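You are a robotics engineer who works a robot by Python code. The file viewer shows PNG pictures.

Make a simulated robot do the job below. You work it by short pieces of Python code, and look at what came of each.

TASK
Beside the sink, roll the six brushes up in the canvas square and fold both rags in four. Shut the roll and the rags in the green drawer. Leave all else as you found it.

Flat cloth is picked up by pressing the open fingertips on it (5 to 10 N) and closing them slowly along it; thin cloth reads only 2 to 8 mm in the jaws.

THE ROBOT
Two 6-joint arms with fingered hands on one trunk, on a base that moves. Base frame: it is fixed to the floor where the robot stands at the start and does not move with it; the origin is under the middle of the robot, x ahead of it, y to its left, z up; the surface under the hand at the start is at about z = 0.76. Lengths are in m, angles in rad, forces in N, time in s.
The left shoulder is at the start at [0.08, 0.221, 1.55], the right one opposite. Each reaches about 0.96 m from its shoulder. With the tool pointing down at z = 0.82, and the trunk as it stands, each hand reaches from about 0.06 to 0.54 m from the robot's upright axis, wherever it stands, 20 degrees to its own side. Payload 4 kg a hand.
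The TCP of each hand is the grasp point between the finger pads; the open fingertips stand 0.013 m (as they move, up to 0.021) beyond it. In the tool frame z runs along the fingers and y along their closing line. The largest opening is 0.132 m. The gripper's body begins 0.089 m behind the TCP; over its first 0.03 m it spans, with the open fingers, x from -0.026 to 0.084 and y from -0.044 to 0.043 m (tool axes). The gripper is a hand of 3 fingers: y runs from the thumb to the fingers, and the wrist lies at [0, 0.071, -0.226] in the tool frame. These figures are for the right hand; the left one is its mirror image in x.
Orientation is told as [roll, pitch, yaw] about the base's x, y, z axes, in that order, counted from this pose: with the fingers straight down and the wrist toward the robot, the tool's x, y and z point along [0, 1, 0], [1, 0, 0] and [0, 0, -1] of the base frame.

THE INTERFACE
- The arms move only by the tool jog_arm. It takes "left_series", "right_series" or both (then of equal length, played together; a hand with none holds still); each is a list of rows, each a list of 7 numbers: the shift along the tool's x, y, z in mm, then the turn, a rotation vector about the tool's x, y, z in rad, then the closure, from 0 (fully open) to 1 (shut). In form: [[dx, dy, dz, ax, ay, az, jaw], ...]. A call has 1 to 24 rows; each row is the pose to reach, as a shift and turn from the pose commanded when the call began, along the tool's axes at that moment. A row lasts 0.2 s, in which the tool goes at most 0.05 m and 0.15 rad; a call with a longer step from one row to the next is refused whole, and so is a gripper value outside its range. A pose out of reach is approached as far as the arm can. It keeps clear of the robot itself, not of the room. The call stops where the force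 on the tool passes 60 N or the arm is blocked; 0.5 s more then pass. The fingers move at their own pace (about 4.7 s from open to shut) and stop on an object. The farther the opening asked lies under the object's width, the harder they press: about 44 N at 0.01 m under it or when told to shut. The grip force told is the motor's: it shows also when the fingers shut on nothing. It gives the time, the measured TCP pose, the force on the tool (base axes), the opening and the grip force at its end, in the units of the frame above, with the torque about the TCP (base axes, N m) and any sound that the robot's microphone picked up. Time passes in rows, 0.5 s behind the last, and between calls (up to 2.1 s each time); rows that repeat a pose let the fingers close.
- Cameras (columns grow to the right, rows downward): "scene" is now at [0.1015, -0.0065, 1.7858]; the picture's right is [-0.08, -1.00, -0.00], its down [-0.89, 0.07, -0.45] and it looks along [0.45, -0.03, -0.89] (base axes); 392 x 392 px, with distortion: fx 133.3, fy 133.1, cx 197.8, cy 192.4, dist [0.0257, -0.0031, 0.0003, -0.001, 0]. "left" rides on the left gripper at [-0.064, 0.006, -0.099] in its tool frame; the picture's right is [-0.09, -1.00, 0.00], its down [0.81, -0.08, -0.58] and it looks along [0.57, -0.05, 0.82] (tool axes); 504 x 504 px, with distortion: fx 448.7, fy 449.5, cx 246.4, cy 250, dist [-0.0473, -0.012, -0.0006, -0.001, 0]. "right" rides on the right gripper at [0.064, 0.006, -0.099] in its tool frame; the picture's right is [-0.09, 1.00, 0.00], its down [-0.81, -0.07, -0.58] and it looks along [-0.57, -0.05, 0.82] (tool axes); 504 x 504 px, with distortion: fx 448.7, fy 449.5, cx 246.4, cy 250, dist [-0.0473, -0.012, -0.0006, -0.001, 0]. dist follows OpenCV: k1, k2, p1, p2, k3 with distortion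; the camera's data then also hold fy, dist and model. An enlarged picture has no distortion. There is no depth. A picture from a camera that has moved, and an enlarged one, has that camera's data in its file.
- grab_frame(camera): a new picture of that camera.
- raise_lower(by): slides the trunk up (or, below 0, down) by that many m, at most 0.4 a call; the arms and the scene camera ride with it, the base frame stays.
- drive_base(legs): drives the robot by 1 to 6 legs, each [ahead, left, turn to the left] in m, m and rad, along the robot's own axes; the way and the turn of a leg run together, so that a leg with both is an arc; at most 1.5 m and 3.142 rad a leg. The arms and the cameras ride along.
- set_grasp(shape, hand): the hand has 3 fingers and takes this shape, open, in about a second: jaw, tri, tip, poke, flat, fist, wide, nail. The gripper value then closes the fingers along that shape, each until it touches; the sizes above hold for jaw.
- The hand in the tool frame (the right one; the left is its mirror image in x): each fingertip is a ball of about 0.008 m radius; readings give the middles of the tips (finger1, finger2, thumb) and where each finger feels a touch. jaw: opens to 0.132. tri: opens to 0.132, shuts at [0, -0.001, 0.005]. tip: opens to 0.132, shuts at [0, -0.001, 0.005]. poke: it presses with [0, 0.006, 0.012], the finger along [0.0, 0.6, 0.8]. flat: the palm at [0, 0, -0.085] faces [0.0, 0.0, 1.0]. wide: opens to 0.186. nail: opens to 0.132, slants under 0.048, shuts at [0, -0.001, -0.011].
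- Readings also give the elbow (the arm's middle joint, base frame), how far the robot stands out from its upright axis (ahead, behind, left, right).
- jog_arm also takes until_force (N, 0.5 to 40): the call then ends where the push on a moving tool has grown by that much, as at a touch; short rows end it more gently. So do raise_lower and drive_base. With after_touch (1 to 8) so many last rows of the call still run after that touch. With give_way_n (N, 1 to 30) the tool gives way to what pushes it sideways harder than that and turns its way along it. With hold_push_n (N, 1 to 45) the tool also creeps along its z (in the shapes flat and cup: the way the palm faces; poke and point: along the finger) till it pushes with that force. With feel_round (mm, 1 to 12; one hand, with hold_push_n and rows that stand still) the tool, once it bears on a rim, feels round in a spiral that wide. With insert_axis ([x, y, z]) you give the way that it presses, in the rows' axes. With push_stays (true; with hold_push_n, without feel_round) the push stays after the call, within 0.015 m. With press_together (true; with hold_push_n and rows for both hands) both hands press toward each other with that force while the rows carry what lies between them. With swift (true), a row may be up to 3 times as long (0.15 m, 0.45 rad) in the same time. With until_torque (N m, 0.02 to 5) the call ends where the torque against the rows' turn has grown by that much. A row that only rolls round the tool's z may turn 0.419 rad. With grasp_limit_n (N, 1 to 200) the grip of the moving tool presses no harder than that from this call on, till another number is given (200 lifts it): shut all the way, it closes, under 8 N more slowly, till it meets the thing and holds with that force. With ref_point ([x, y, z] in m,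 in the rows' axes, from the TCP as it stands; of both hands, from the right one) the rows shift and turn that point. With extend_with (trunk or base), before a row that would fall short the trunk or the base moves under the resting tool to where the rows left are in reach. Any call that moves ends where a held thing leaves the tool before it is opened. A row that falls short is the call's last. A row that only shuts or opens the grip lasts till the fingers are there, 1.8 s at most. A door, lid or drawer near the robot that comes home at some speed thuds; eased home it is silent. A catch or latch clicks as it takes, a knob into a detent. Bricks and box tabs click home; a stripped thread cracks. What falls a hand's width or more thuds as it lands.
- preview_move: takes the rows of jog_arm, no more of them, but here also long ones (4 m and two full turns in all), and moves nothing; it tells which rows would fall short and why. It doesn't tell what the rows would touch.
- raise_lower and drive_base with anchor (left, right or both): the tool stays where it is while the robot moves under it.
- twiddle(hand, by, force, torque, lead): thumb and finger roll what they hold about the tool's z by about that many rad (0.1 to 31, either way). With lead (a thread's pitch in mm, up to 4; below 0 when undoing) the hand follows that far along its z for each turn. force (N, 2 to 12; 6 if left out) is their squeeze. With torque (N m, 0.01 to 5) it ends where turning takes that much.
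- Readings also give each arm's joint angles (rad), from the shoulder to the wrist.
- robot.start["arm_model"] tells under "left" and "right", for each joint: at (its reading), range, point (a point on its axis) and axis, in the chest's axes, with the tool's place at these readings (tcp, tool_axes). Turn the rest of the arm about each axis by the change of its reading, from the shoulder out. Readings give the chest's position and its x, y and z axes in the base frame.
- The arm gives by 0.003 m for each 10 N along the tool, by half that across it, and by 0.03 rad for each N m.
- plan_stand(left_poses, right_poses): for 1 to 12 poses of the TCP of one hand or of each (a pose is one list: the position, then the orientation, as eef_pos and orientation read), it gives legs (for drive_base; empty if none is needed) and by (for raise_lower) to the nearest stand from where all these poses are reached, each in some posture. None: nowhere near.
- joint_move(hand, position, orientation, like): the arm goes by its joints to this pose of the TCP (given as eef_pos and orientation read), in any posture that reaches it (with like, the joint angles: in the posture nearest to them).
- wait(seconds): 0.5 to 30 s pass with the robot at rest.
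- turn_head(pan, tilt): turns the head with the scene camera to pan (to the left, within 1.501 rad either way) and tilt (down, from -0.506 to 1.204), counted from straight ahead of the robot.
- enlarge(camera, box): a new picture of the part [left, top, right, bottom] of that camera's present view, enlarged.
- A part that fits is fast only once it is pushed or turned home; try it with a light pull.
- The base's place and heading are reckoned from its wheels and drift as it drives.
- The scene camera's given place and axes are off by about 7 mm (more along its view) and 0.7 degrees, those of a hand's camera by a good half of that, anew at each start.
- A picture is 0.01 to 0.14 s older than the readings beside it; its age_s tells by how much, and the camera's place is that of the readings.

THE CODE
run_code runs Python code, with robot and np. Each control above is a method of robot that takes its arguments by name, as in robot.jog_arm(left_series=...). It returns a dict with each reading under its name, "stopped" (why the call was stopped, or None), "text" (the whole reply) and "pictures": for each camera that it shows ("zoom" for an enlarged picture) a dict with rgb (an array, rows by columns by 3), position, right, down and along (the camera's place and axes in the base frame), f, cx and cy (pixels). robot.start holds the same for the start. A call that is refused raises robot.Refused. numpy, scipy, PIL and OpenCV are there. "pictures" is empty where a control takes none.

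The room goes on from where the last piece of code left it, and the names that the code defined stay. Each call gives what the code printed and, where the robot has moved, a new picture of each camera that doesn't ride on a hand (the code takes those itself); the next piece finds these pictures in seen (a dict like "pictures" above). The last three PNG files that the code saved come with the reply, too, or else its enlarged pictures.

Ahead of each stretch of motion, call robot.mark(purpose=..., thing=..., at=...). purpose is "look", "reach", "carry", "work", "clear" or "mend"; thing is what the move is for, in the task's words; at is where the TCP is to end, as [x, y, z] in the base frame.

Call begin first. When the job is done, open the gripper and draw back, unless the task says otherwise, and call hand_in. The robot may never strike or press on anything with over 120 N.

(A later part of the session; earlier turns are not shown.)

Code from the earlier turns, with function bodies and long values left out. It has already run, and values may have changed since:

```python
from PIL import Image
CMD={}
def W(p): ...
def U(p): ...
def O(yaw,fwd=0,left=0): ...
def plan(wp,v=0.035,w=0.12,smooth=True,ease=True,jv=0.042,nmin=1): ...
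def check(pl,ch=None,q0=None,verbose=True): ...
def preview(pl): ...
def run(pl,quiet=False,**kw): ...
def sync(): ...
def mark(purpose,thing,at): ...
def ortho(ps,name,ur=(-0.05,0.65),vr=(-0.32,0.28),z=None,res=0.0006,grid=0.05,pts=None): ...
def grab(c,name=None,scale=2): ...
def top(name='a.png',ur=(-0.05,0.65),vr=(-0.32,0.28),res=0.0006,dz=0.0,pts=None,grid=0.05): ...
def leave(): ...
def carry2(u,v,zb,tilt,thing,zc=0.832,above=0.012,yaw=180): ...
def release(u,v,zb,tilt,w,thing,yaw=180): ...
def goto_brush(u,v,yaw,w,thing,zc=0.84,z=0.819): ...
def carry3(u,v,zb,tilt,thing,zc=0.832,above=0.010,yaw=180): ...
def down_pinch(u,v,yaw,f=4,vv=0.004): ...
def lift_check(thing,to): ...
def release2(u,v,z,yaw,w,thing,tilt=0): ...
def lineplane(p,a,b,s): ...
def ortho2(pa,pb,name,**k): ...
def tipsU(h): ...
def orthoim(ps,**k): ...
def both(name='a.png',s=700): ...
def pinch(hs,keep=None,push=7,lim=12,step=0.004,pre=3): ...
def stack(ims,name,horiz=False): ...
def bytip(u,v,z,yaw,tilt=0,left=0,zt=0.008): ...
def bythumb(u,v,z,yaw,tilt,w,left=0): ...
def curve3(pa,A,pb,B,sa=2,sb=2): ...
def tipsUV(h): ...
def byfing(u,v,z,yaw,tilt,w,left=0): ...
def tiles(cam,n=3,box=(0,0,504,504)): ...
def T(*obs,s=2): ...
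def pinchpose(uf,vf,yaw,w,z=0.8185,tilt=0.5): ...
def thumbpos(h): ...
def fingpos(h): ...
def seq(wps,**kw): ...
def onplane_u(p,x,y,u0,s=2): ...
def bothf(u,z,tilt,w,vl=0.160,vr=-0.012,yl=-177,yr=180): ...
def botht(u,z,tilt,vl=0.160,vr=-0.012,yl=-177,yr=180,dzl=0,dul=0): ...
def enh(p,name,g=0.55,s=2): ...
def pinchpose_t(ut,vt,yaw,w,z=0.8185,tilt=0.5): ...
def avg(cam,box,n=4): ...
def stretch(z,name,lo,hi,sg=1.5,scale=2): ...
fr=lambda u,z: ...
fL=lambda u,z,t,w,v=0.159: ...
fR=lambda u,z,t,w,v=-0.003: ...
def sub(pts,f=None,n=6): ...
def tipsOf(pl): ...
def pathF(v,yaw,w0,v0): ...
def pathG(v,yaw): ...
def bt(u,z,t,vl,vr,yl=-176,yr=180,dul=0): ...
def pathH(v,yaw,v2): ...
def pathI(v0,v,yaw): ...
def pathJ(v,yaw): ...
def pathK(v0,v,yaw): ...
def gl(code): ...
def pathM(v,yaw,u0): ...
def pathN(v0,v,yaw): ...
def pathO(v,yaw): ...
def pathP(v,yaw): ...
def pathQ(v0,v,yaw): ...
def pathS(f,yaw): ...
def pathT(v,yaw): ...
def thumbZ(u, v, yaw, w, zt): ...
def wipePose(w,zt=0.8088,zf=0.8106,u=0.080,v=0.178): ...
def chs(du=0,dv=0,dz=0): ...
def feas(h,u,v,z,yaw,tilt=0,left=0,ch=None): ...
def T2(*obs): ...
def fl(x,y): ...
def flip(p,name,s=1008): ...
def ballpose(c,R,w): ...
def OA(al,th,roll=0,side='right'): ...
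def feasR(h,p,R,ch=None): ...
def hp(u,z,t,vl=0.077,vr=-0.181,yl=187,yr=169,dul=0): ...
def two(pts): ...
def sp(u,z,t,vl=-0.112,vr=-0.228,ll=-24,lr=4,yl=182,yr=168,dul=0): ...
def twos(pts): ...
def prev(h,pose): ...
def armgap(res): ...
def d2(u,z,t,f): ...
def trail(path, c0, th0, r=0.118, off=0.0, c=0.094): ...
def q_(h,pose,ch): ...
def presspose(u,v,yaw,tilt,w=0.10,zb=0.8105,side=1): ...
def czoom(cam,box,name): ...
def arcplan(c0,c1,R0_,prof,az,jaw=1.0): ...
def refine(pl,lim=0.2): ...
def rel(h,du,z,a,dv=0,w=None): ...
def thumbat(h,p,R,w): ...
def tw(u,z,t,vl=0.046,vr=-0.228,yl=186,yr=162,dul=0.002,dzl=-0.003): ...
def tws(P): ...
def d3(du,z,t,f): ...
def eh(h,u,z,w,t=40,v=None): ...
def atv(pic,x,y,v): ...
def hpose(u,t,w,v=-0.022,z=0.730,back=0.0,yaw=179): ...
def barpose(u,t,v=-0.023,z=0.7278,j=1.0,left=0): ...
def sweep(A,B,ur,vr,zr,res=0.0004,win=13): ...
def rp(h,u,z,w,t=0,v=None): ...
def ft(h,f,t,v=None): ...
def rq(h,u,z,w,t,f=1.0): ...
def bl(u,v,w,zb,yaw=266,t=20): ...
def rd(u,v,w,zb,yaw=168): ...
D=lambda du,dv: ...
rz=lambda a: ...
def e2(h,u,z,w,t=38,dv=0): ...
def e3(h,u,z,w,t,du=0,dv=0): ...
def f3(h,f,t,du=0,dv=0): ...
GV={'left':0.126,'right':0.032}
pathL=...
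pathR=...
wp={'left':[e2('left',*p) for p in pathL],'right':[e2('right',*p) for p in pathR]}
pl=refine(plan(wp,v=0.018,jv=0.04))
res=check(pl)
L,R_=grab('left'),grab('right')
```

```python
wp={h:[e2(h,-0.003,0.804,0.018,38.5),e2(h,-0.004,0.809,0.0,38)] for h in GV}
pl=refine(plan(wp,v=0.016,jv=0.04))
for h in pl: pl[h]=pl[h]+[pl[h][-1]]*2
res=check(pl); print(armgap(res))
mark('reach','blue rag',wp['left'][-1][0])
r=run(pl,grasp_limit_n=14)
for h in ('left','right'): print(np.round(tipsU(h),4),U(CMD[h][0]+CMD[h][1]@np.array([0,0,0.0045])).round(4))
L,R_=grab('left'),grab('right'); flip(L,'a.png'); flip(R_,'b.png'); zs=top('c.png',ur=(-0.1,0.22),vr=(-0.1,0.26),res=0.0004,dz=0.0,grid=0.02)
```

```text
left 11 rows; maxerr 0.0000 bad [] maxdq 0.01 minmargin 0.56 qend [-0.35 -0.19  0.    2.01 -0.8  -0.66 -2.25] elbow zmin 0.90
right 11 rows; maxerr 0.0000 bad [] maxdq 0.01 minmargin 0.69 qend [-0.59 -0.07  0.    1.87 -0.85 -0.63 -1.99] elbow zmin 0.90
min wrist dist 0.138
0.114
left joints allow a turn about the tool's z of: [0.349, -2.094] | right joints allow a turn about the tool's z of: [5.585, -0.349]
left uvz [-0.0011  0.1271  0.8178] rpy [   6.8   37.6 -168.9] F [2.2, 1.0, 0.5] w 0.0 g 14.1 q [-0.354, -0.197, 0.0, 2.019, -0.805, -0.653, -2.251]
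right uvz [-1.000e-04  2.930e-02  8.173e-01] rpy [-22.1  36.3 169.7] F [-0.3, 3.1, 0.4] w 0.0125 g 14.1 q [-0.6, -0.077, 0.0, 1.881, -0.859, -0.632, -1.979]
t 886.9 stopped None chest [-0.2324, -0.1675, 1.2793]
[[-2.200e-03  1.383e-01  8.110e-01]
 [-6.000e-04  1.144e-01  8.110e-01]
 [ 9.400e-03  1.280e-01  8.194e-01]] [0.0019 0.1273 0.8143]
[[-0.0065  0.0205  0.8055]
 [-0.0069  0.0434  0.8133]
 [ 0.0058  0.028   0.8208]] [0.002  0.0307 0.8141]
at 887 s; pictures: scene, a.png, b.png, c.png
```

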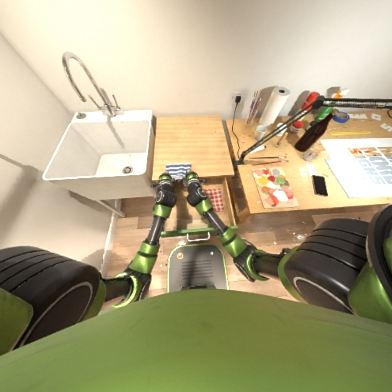

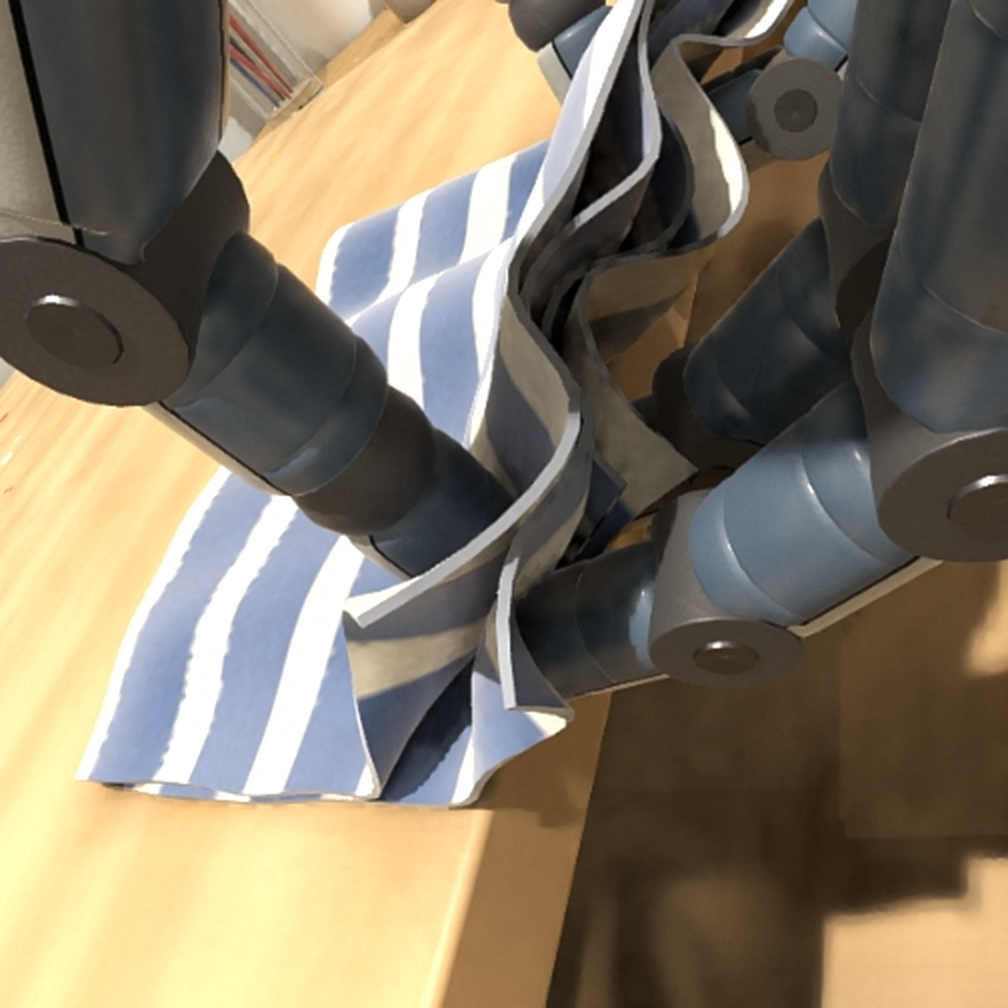

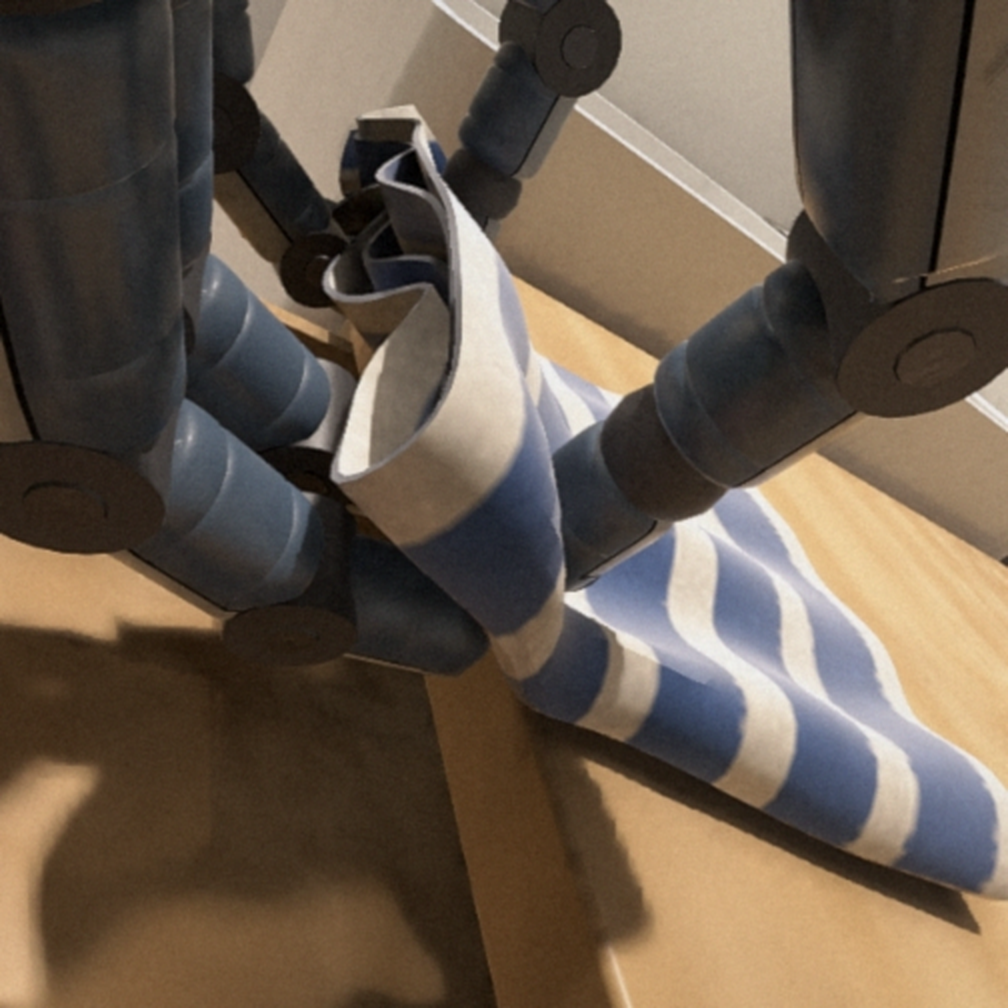

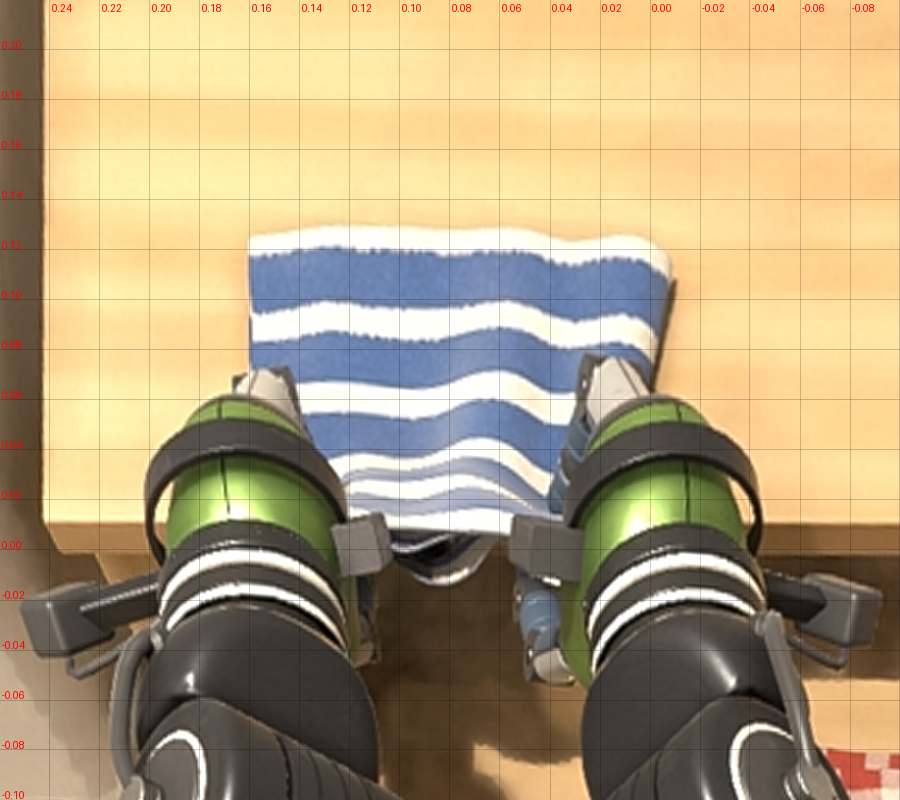

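```python
GV={'left':0.1273,'right':0.0307}
path=[(-0.028,0.803,37,0.8),(-0.058,0.772,34,1),(-0.088,0.744,30,1),(-0.118,0.722,27,1),(-0.145,0.707,25,1)]
DVB={'left':-0.002,'right':-0.008}
wp={h:[e3(h,u,z+(0.001 if h=='right' else 0),0,t,dv=DVB[h]*f) for u,z,t,f in path] for h in GV}
pl=refine(plan(wp,v=0.016,w=0.08)); res=check(pl); print(armgap(res))
p,R,_=wp['left'][-1]; print('cam',U(p+R@np.array([-0.064,0.006,-0.099])).round(3),'knuckle',U(p+R@np.array([-0.028,0.04,-0.045])).round(3))
mark('carry','blue rag',wp['left'][-1][0])
r=run(pl)
for h in ('left','right'): print(np.round(tipsU(h),4))
L,R_=grab('left'),grab('right'); flip(L,'a.png'); flip(R_,'b.png'); zs=top('c.png',ur=(-0.33,0.12),vr=(-0.28,0.24),res=0.0005,dz=-0.108,grid=0.02)
```

```text
left 13 rows; maxerr 0.0001 bad [] maxdq 0.03 minmargin 0.52 qend [-0.55 -0.46  0.    2.02 -0.93 -0.78 -1.99] elbow zmin 0.90
right 13 rows; maxerr 0.0001 bad [] maxdq 0.03 minmargin 0.64 qend [-0.79 -0.33  0.    1.91 -0.91 -0.74 -1.75] elbow zmin 0.90
min wrist dist 0.140
0.115
cam [-0.203  0.188  0.794] knuckle [-0.206  0.147  0.733]
left joints allow a turn about the tool's z of: [0.349, -1.92] | right joints allow a turn about the tool's z of: [5.411, -0.349]
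left uvz [-0.1474  0.1254  0.7115] rpy [   4.2   24.8 -170.1] F [0.9, -0.1, 0.3] w 0.0 g 14.0 q [-0.553, -0.468, 0.0, 2.03, -0.935, -0.777, -1.976]
right uvz [-0.1468  0.0216  0.7117] rpy [-19.7  23.7 172.9] F [-1.0, 3.7, -0.1] w 0.0086 g 14.0 q [-0.801, -0.333, 0.0, 1.913, -0.923, -0.744, -1.742]
t 889.9 stopped None chest [-0.2334, -0.1677, 1.2793]
[[-0.15    0.1365  0.7051]
 [-0.1484  0.1127  0.7048]
 [-0.1368  0.1263  0.7107]]
[[-0.154   0.0125  0.7   ]
 [-0.1552  0.0355  0.7081]
 [-0.1403  0.0206  0.7138]]
at 890 s; pictures: scene, a.png, b.png, c.png
```

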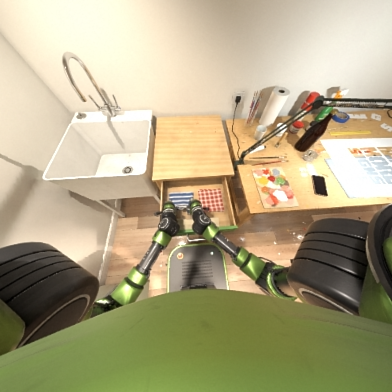

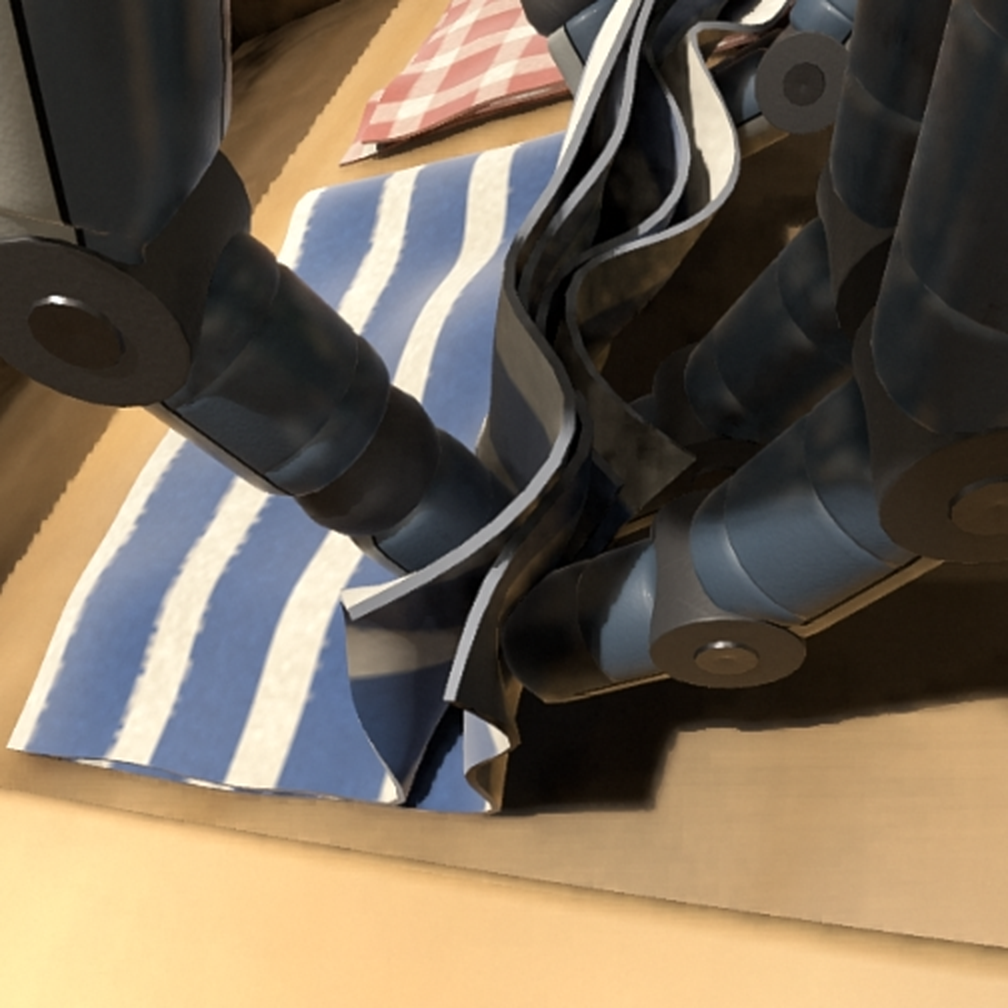

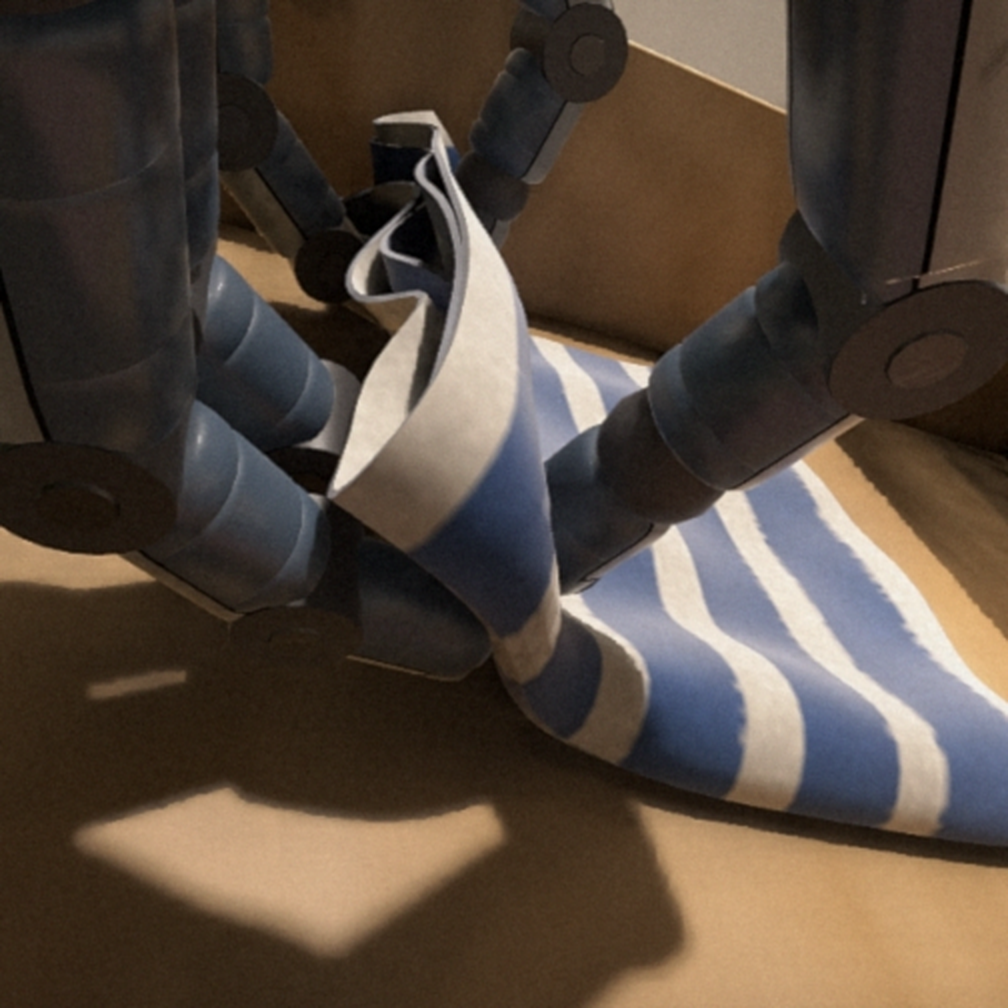

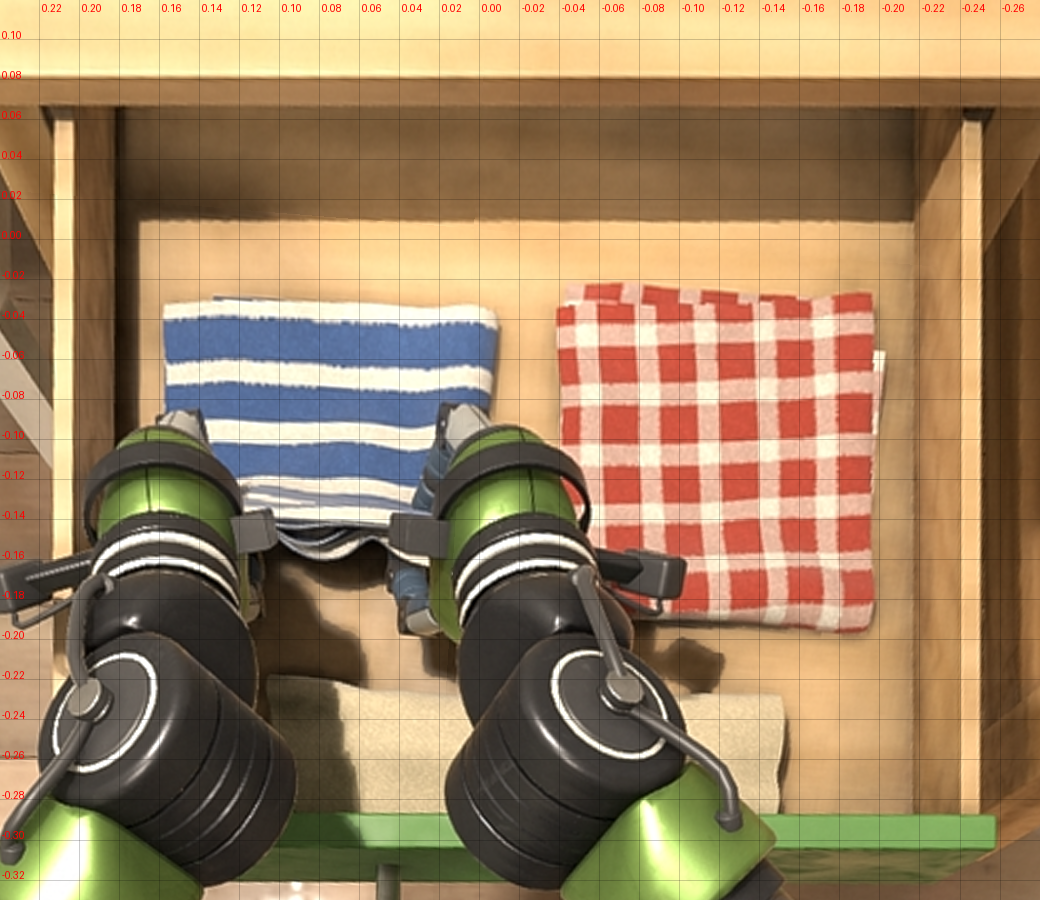

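```python
rp_=[((-0.164,0.7028),(-0.140,0.712)),((-0.190,0.705),(-0.155,0.7125)),((-0.208,0.7135),(-0.175,0.715)),((-0.214,0.75),(-0.178,0.753))]
wp={h:[f3(h,(f[0],f[1]+(0.001 if h=='right' else 0)),(t[0],t[1]+(0.001 if h=='right' else 0)),dv=DVB[h]) for f,t in rp_] for h in GV}
pl=refine(plan(wp,v=0.014,w=0.08)); res=check(pl); print(armgap(res))
mark('clear','blue rag',wp['left'][-1][0])
r=run(pl)
L,R_=grab('left'),grab('right'); flip(L,'a.png'); flip(R_,'b.png'); zs=top('c.png',ur=(-0.33,0.12),vr=(-0.28,0.24),res=0.0005,dz=-0.108,grid=0.02)
```

```text
left 10 rows; maxerr 0.0002 bad [] maxdq 0.10 minmargin 0.32 qend [-0.5  -0.4   0.    2.24 -0.47 -1.22 -2.45] elbow zmin 0.92
right 10 rows; maxerr 0.0001 bad [] maxdq 0.11 minmargin 0.43 qend [-0.72 -0.29  0.    2.14 -0.37 -1.12 -2.23] elbow zmin 0.91
min wrist dist 0.149
0.122
left joints allow a turn about the tool's z of: [0.349, -1.222] | right joints allow a turn about the tool's z of: [1.222, -0.524]
left uvz [-0.1971  0.1251  0.7564] rpy [   0.8    4.4 -171.1] F [0.4, 0.7, 0.0] w 0.0186 g 0.1 q [-0.499, -0.41, 0.0, 2.255, -0.466, -1.22, -2.454]
right uvz [-0.1962  0.0216  0.7572] rpy [-17.3   3.8 176.6] F [-0.4, 1.9, -1.3] w 0.0182 g 0.0 q [-0.735, -0.293, 0.0, 2.145, -0.372, -1.122, -2.22]
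t 892.3 stopped None chest [-0.2331, -0.1677, 1.2792]
at 892 s; pictures: scene, a.png, b.png, c.png
```

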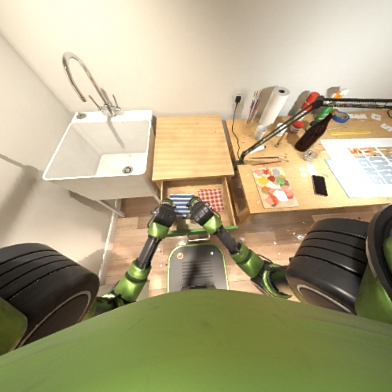

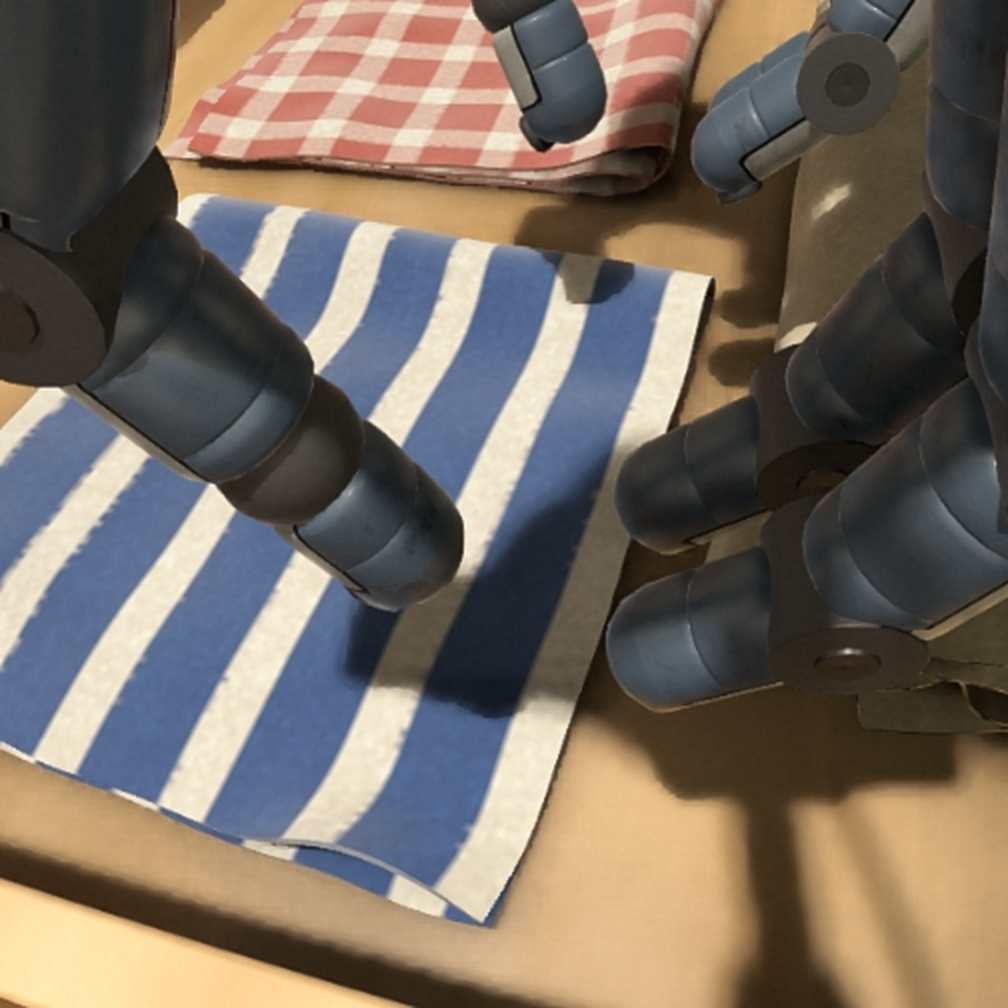

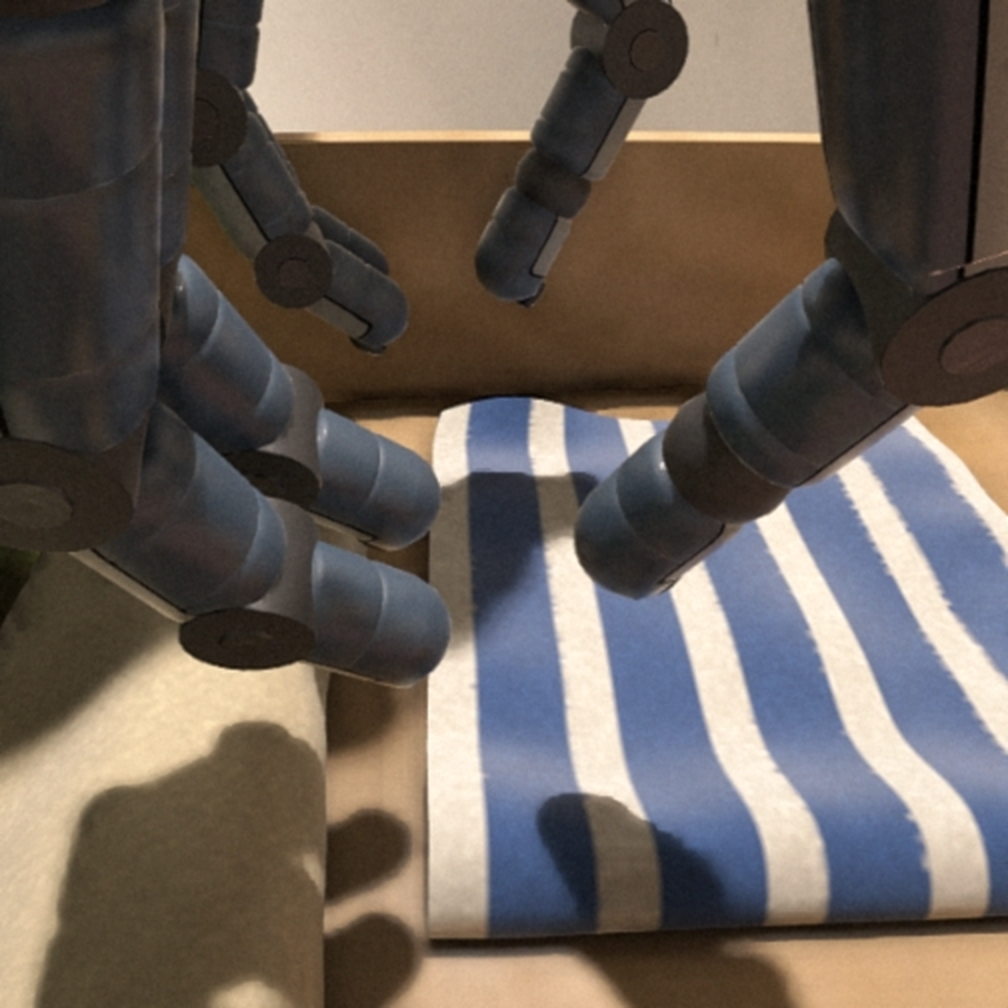

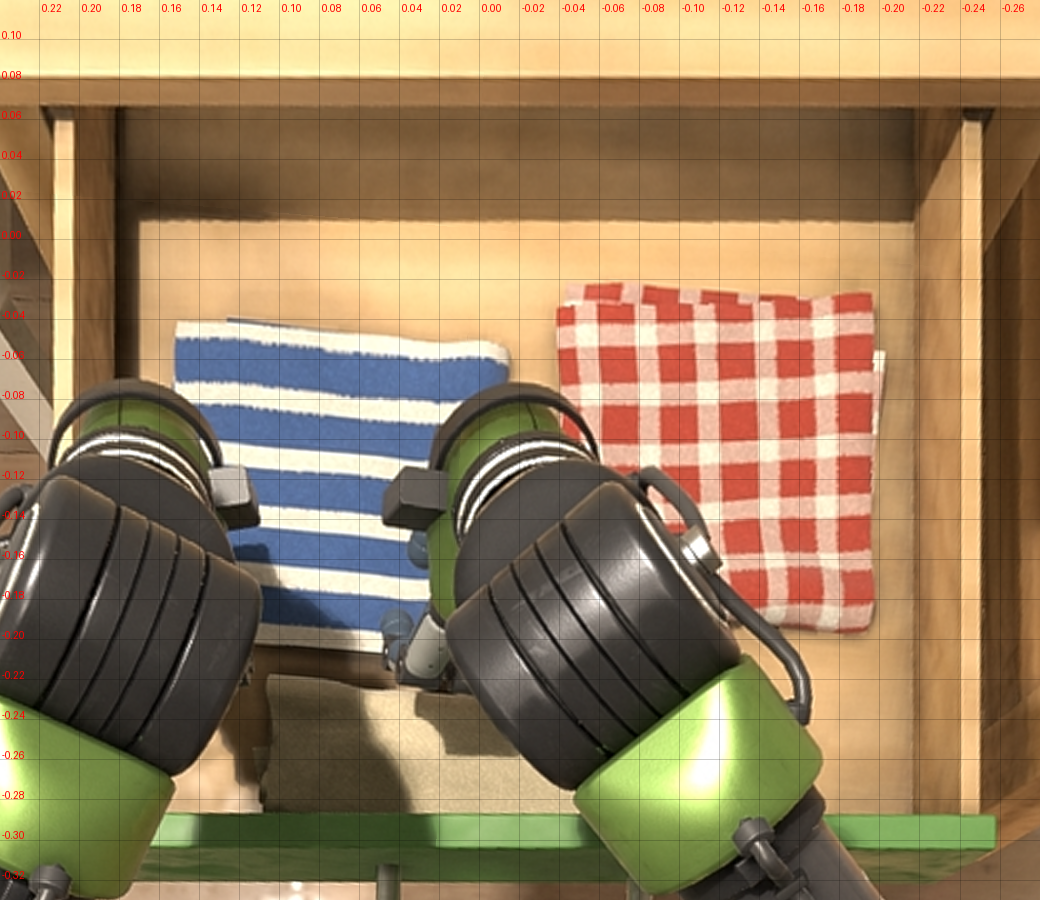

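```python
BB=np.array([0,-0.031,-0.004])
def push(u,t,v=-0.02,z=0.7278):
    R=O(178,t,0); return (W([u,v,z])-R@BB,R,1.0)
wp={'left':[ballpose([-0.20,0.13,0.80],O(189,5,1),0.025),ballpose([-0.22,0.17,0.85],O(190,8,0),0.04),ballpose([-0.25,0.215,0.875],O(192,10,-4),0.055),ballpose([-0.27,0.235,0.88],O(193,12,-5),0.06)],
    'right':[ballpose([-0.205,0.018,0.80],O(177,4,14),0.016),ballpose([-0.30,0.0,0.825],O(178,4,6),0.008),ballpose([-0.385,-0.018,0.79],O(178,6,0),0.0),push(-0.368,9)]}
pl=refine(plan(wp,v=0.03)); res=check(pl); print(armgap(res)); print(preview(pl)['text'][:400] if len(pl['left'])<=24 else len(pl['left']))
for o in res['right'][::2]: print(np.round(o[0],2),'el',U(o[3]).round(3),'wr',U(o[4]).round(3),'tcp',U(o[5]).round(3))
print('left el',U(res['left'][-1][3]).round(3))
```

```text
left 13 rows; maxerr 0.1176 bad [6, 7, 8, 9, 10, 11, 12] maxdq 0.12 minmargin 0.00 qend [ 0.14 -0.78  0.    2.57  0.02 -1.12 -3.  ] elbow zmin 0.92
right 13 rows; maxerr 0.0000 bad [] maxdq 0.13 minmargin 0.11 qend [-1.66 -0.49  0.    2.17 -0.86 -1.72 -1.58] elbow zmin 0.91
min wrist dist 0.149
0.124
left hand would fall short: row 6, 7, 8, 9, 10, 11, 12, 13 (row 6: joint 3 at its end (1 is at the shoulder); short by 0.005 m and 0.0 rad; the last pose is in reach with the trunk moved by 0.1 m; with extend_with the robot looks for a place from which the rows are in reach)
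left fingertips at the last pose, as now bent (base frame): [[0.009, 0.103, 0.875], [0.017, 0.08, 0.878], [0.046, 0.104, 0.884]]
right fingertips at the last pose, as now bent (base frame): [[-0.082, -0.184, 0.711], [-0.084, -0.16, 0.712], [-0.048, -0.168, 0.718]]
left hand would fall short: row 6, 7, 8, 9, 10, 11, 12, 13 (row 6: joint 3 at its end (1 is at the shoulder); short by 0.005 m and 0.0 rad; the last pose is in reach with the trunk moved by 0.1 m; with extend_with the robot looks for a place from which the rows are in reach)
left fingertips at the last pose, as now bent (base frame): [[0.009, 0.103, 0.875], [0.017, 0.08, 0.878], [0.046, 0.104, 0.8
[-0.73 -0.28  0.    2.17 -0.37 -1.17 -2.25] el [-0.538 -0.261  0.909] wr [-0.285 -0.038  0.982] tcp [-0.197  0.021  0.771]
[-0.8  -0.26  0.    2.3  -0.42 -1.38 -2.28] el [-0.53  -0.259  0.908] wr [-0.304 -0.03   1.029] tcp [-0.218  0.014  0.813]
[-0.98 -0.33  0.    2.4  -0.55 -1.52 -2.21] el [-0.535 -0.286  0.912] wr [-0.356 -0.024  1.045] tcp [-0.27   0.005  0.827]
[-1.21 -0.4   0.    2.45 -0.69 -1.65 -2.08] el [-0.527 -0.319  0.919] wr [-0.412 -0.021  1.045] tcp [-0.324 -0.005  0.827]
[-1.47 -0.46  0.    2.43 -0.81 -1.78 -1.89] el [-0.502 -0.347  0.926] wr [-0.466 -0.019  1.024] tcp [-0.374 -0.016  0.807]
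[-1.62 -0.48  0.    2.29 -0.85 -1.78 -1.7 ] el [-0.483 -0.357  0.93 ] wr [-0.495 -0.016  0.974] tcp [-0.395 -0.019  0.76 ]
[-1.66 -0.49  0.    2.17 -0.86 -1.72 -1.58] el [-0.477 -0.36   0.931] wr [-0.503 -0.017  0.931] tcp [-0.398 -0.019  0.719]
left el [-0.718  0.194  0.985]
at 892 s; pictures: scene
```

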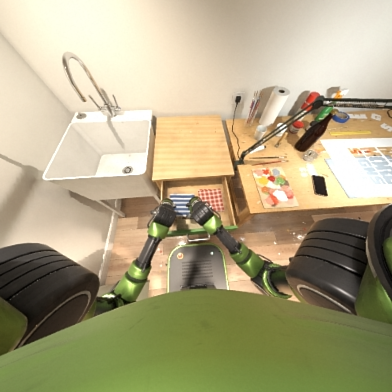

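```python
wp={'left':[ballpose([-0.195,0.13,0.795],O(189,5,0),0.025),ballpose([-0.17,0.175,0.84],O(191,6,-2),0.04),ballpose([-0.145,0.215,0.85],O(194,7,-4),0.055)],
    'right':[ballpose([-0.205,0.018,0.795],O(177,5,15),0.016),ballpose([-0.25,0.006,0.822],O(178,7,10),0.012),ballpose([-0.315,-0.006,0.825],O(178,8,5),0.008)]}
pl=refine(plan(wp,v=0.03)); res=check(pl); print(armgap(res)); print(preview(pl)['text'][:100])
if all(o[1]<0.002 for h in res for o in res[h]):
    mark('reach','green drawer',push(-0.368,9)[0])
    r=run(pl)
    L,R_=grab('left'),grab('right'); flip(L,'a.png'); flip(R_,'b.png'); zs=top('c.png',ur=(-0.33,0.12),vr=(-0.28,0.24),res=0.0005,dz=-0.108,grid=0.02)
```

```text
left 8 rows; maxerr 0.0002 bad [] maxdq 0.11 minmargin 0.11 qend [-0.04 -0.26  0.    2.44 -0.14 -1.38 -2.85] elbow zmin 0.91
right 8 rows; maxerr 0.0000 bad [] maxdq 0.12 minmargin 0.11 qend [-1.23 -0.41  0.    2.46 -0.75 -1.61 -2.06] elbow zmin 0.91
min wrist dist 0.154
0.125
every row is in reach
left fingertips at the last pose, as now bent (base frame): [[0.135, 0.098, 0.847], [0.143, 0.076, 0.849], [0.172, 0.1, 0.853]]
right fingertips at the last pose, as now bent (base frame): [[-0.002, -0.161, 0.821], [-0.004, -0.137, 0.823], [0.032, -0.146, 0.828]]
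every row is in reach
left fingertips at the last pose, as now bent (base frame): [[0.135, 0.098, 0.
left joints allow a turn about the tool's z of: [0.0, -1.047] | right joints allow a turn about the tool's z of: [0.524, -0.873]
left uvz [-0.1461  0.2153  0.8547] rpy [   5.7    5.8 -166. ] F [0.4, 1.0, -0.1] w 0.0538 g 0.1 q [-0.031, -0.271, 0.0, 2.447, -0.133, -1.381, -2.854]
right uvz [-0.3155 -0.0072  0.8293] rpy [ -5.6   7.9 177.6] F [0.2, 1.6, -0.2] w 0.008 g 0.0 q [-1.243, -0.421, 0.0, 2.461, -0.759, -1.614, -2.044]
t 894.4 stopped None chest [-0.2333, -0.1679, 1.2793]
at 894 s; pictures: scene, a.png, b.png, c.png
```

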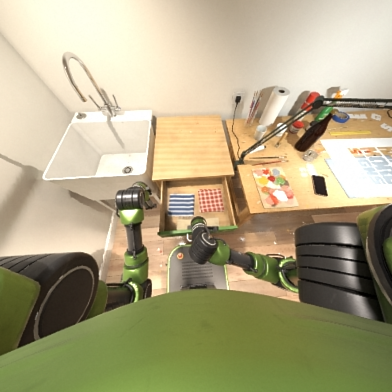

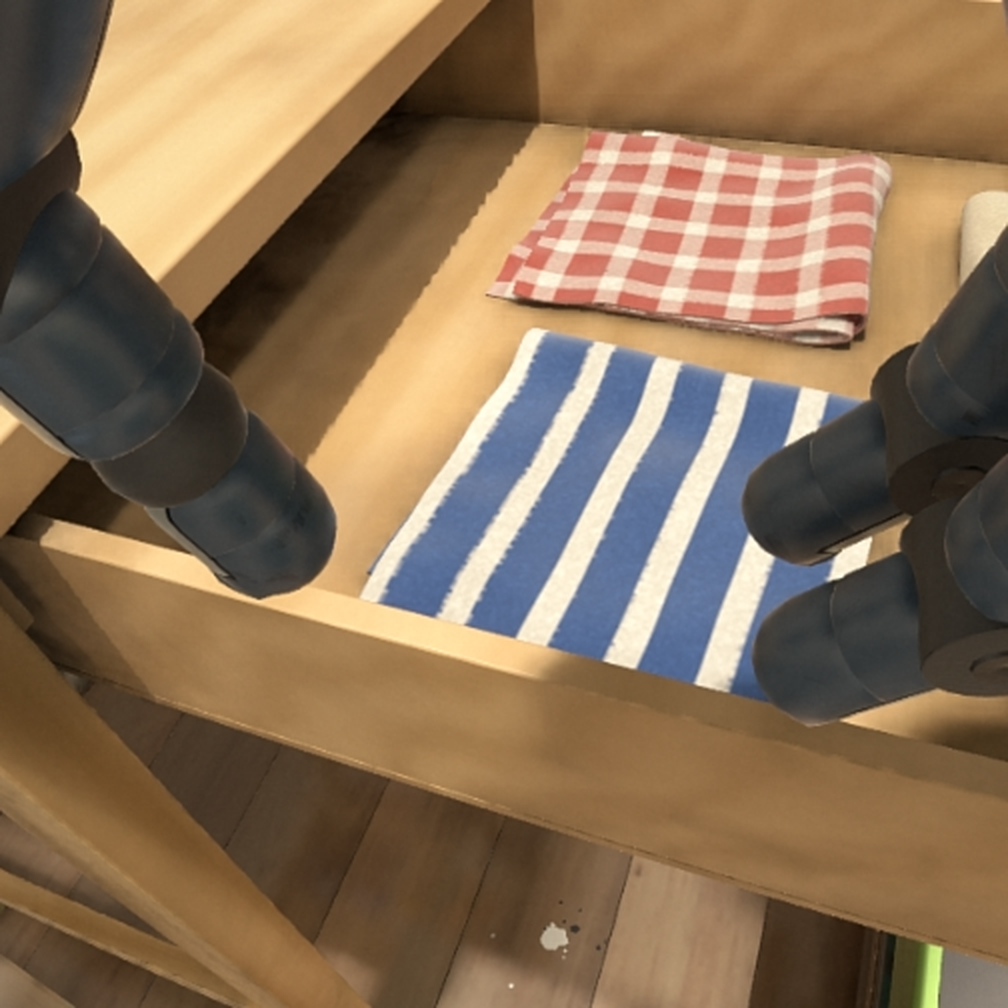

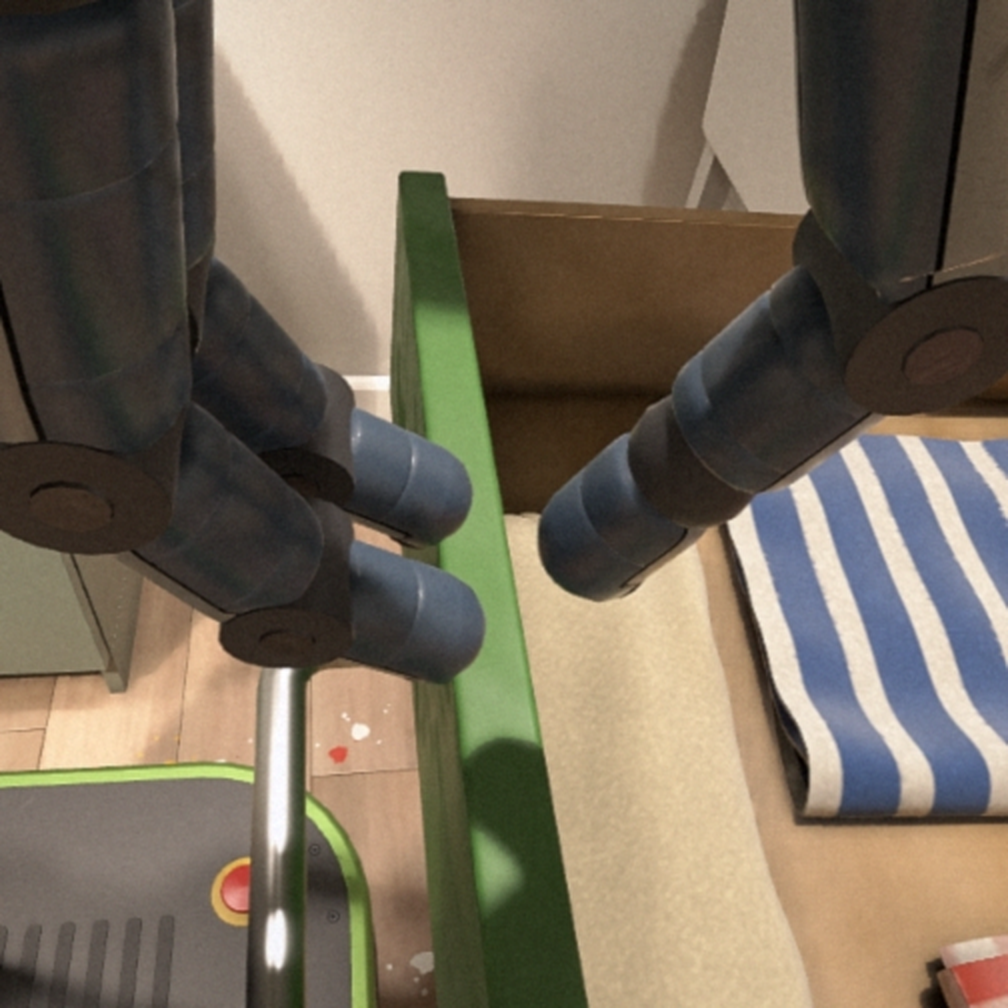

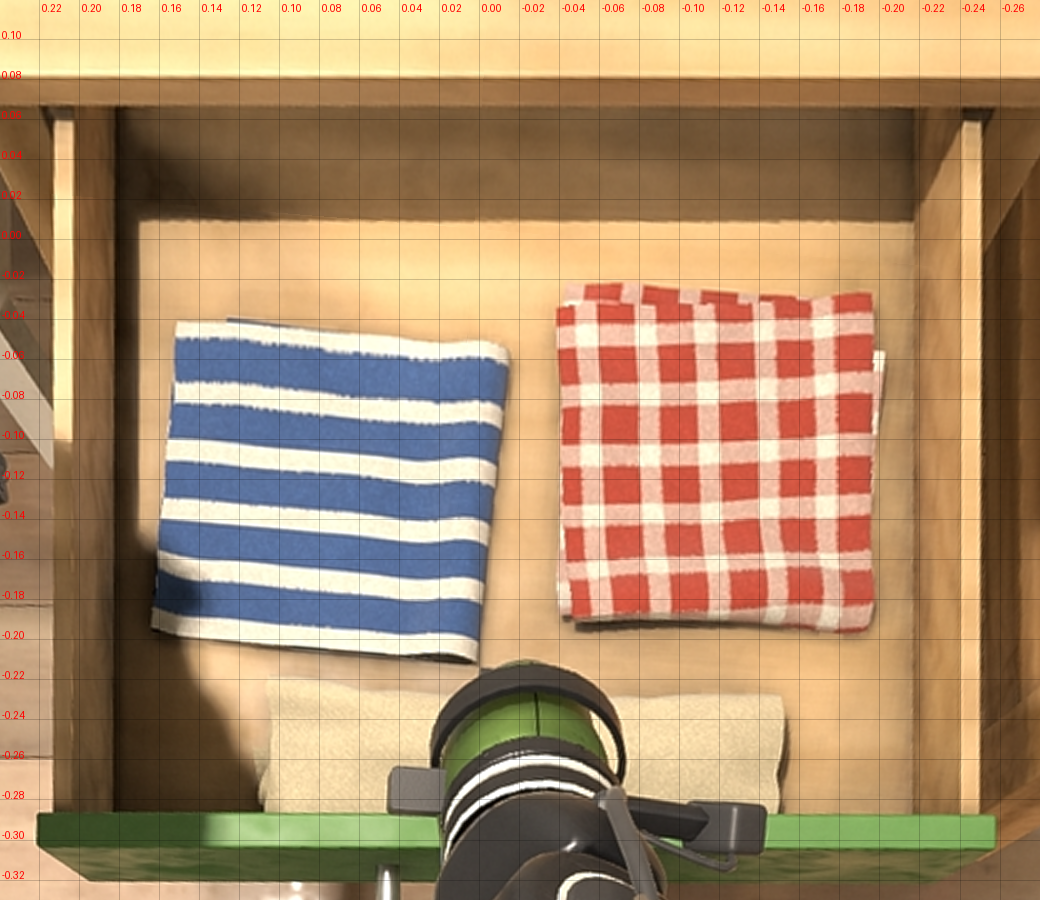

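```python
czoom('right',[640,480,1000,840],'a.png'); czoom('left',[470,20,910,460],'b.png')
sc=grab('scene'); Image.fromarray(sc['rgb']).resize((1176,1176),Image.LANCZOS).save('c.png')
```

```text
at 894 s; pictures: a.png, b.png, c.png
```

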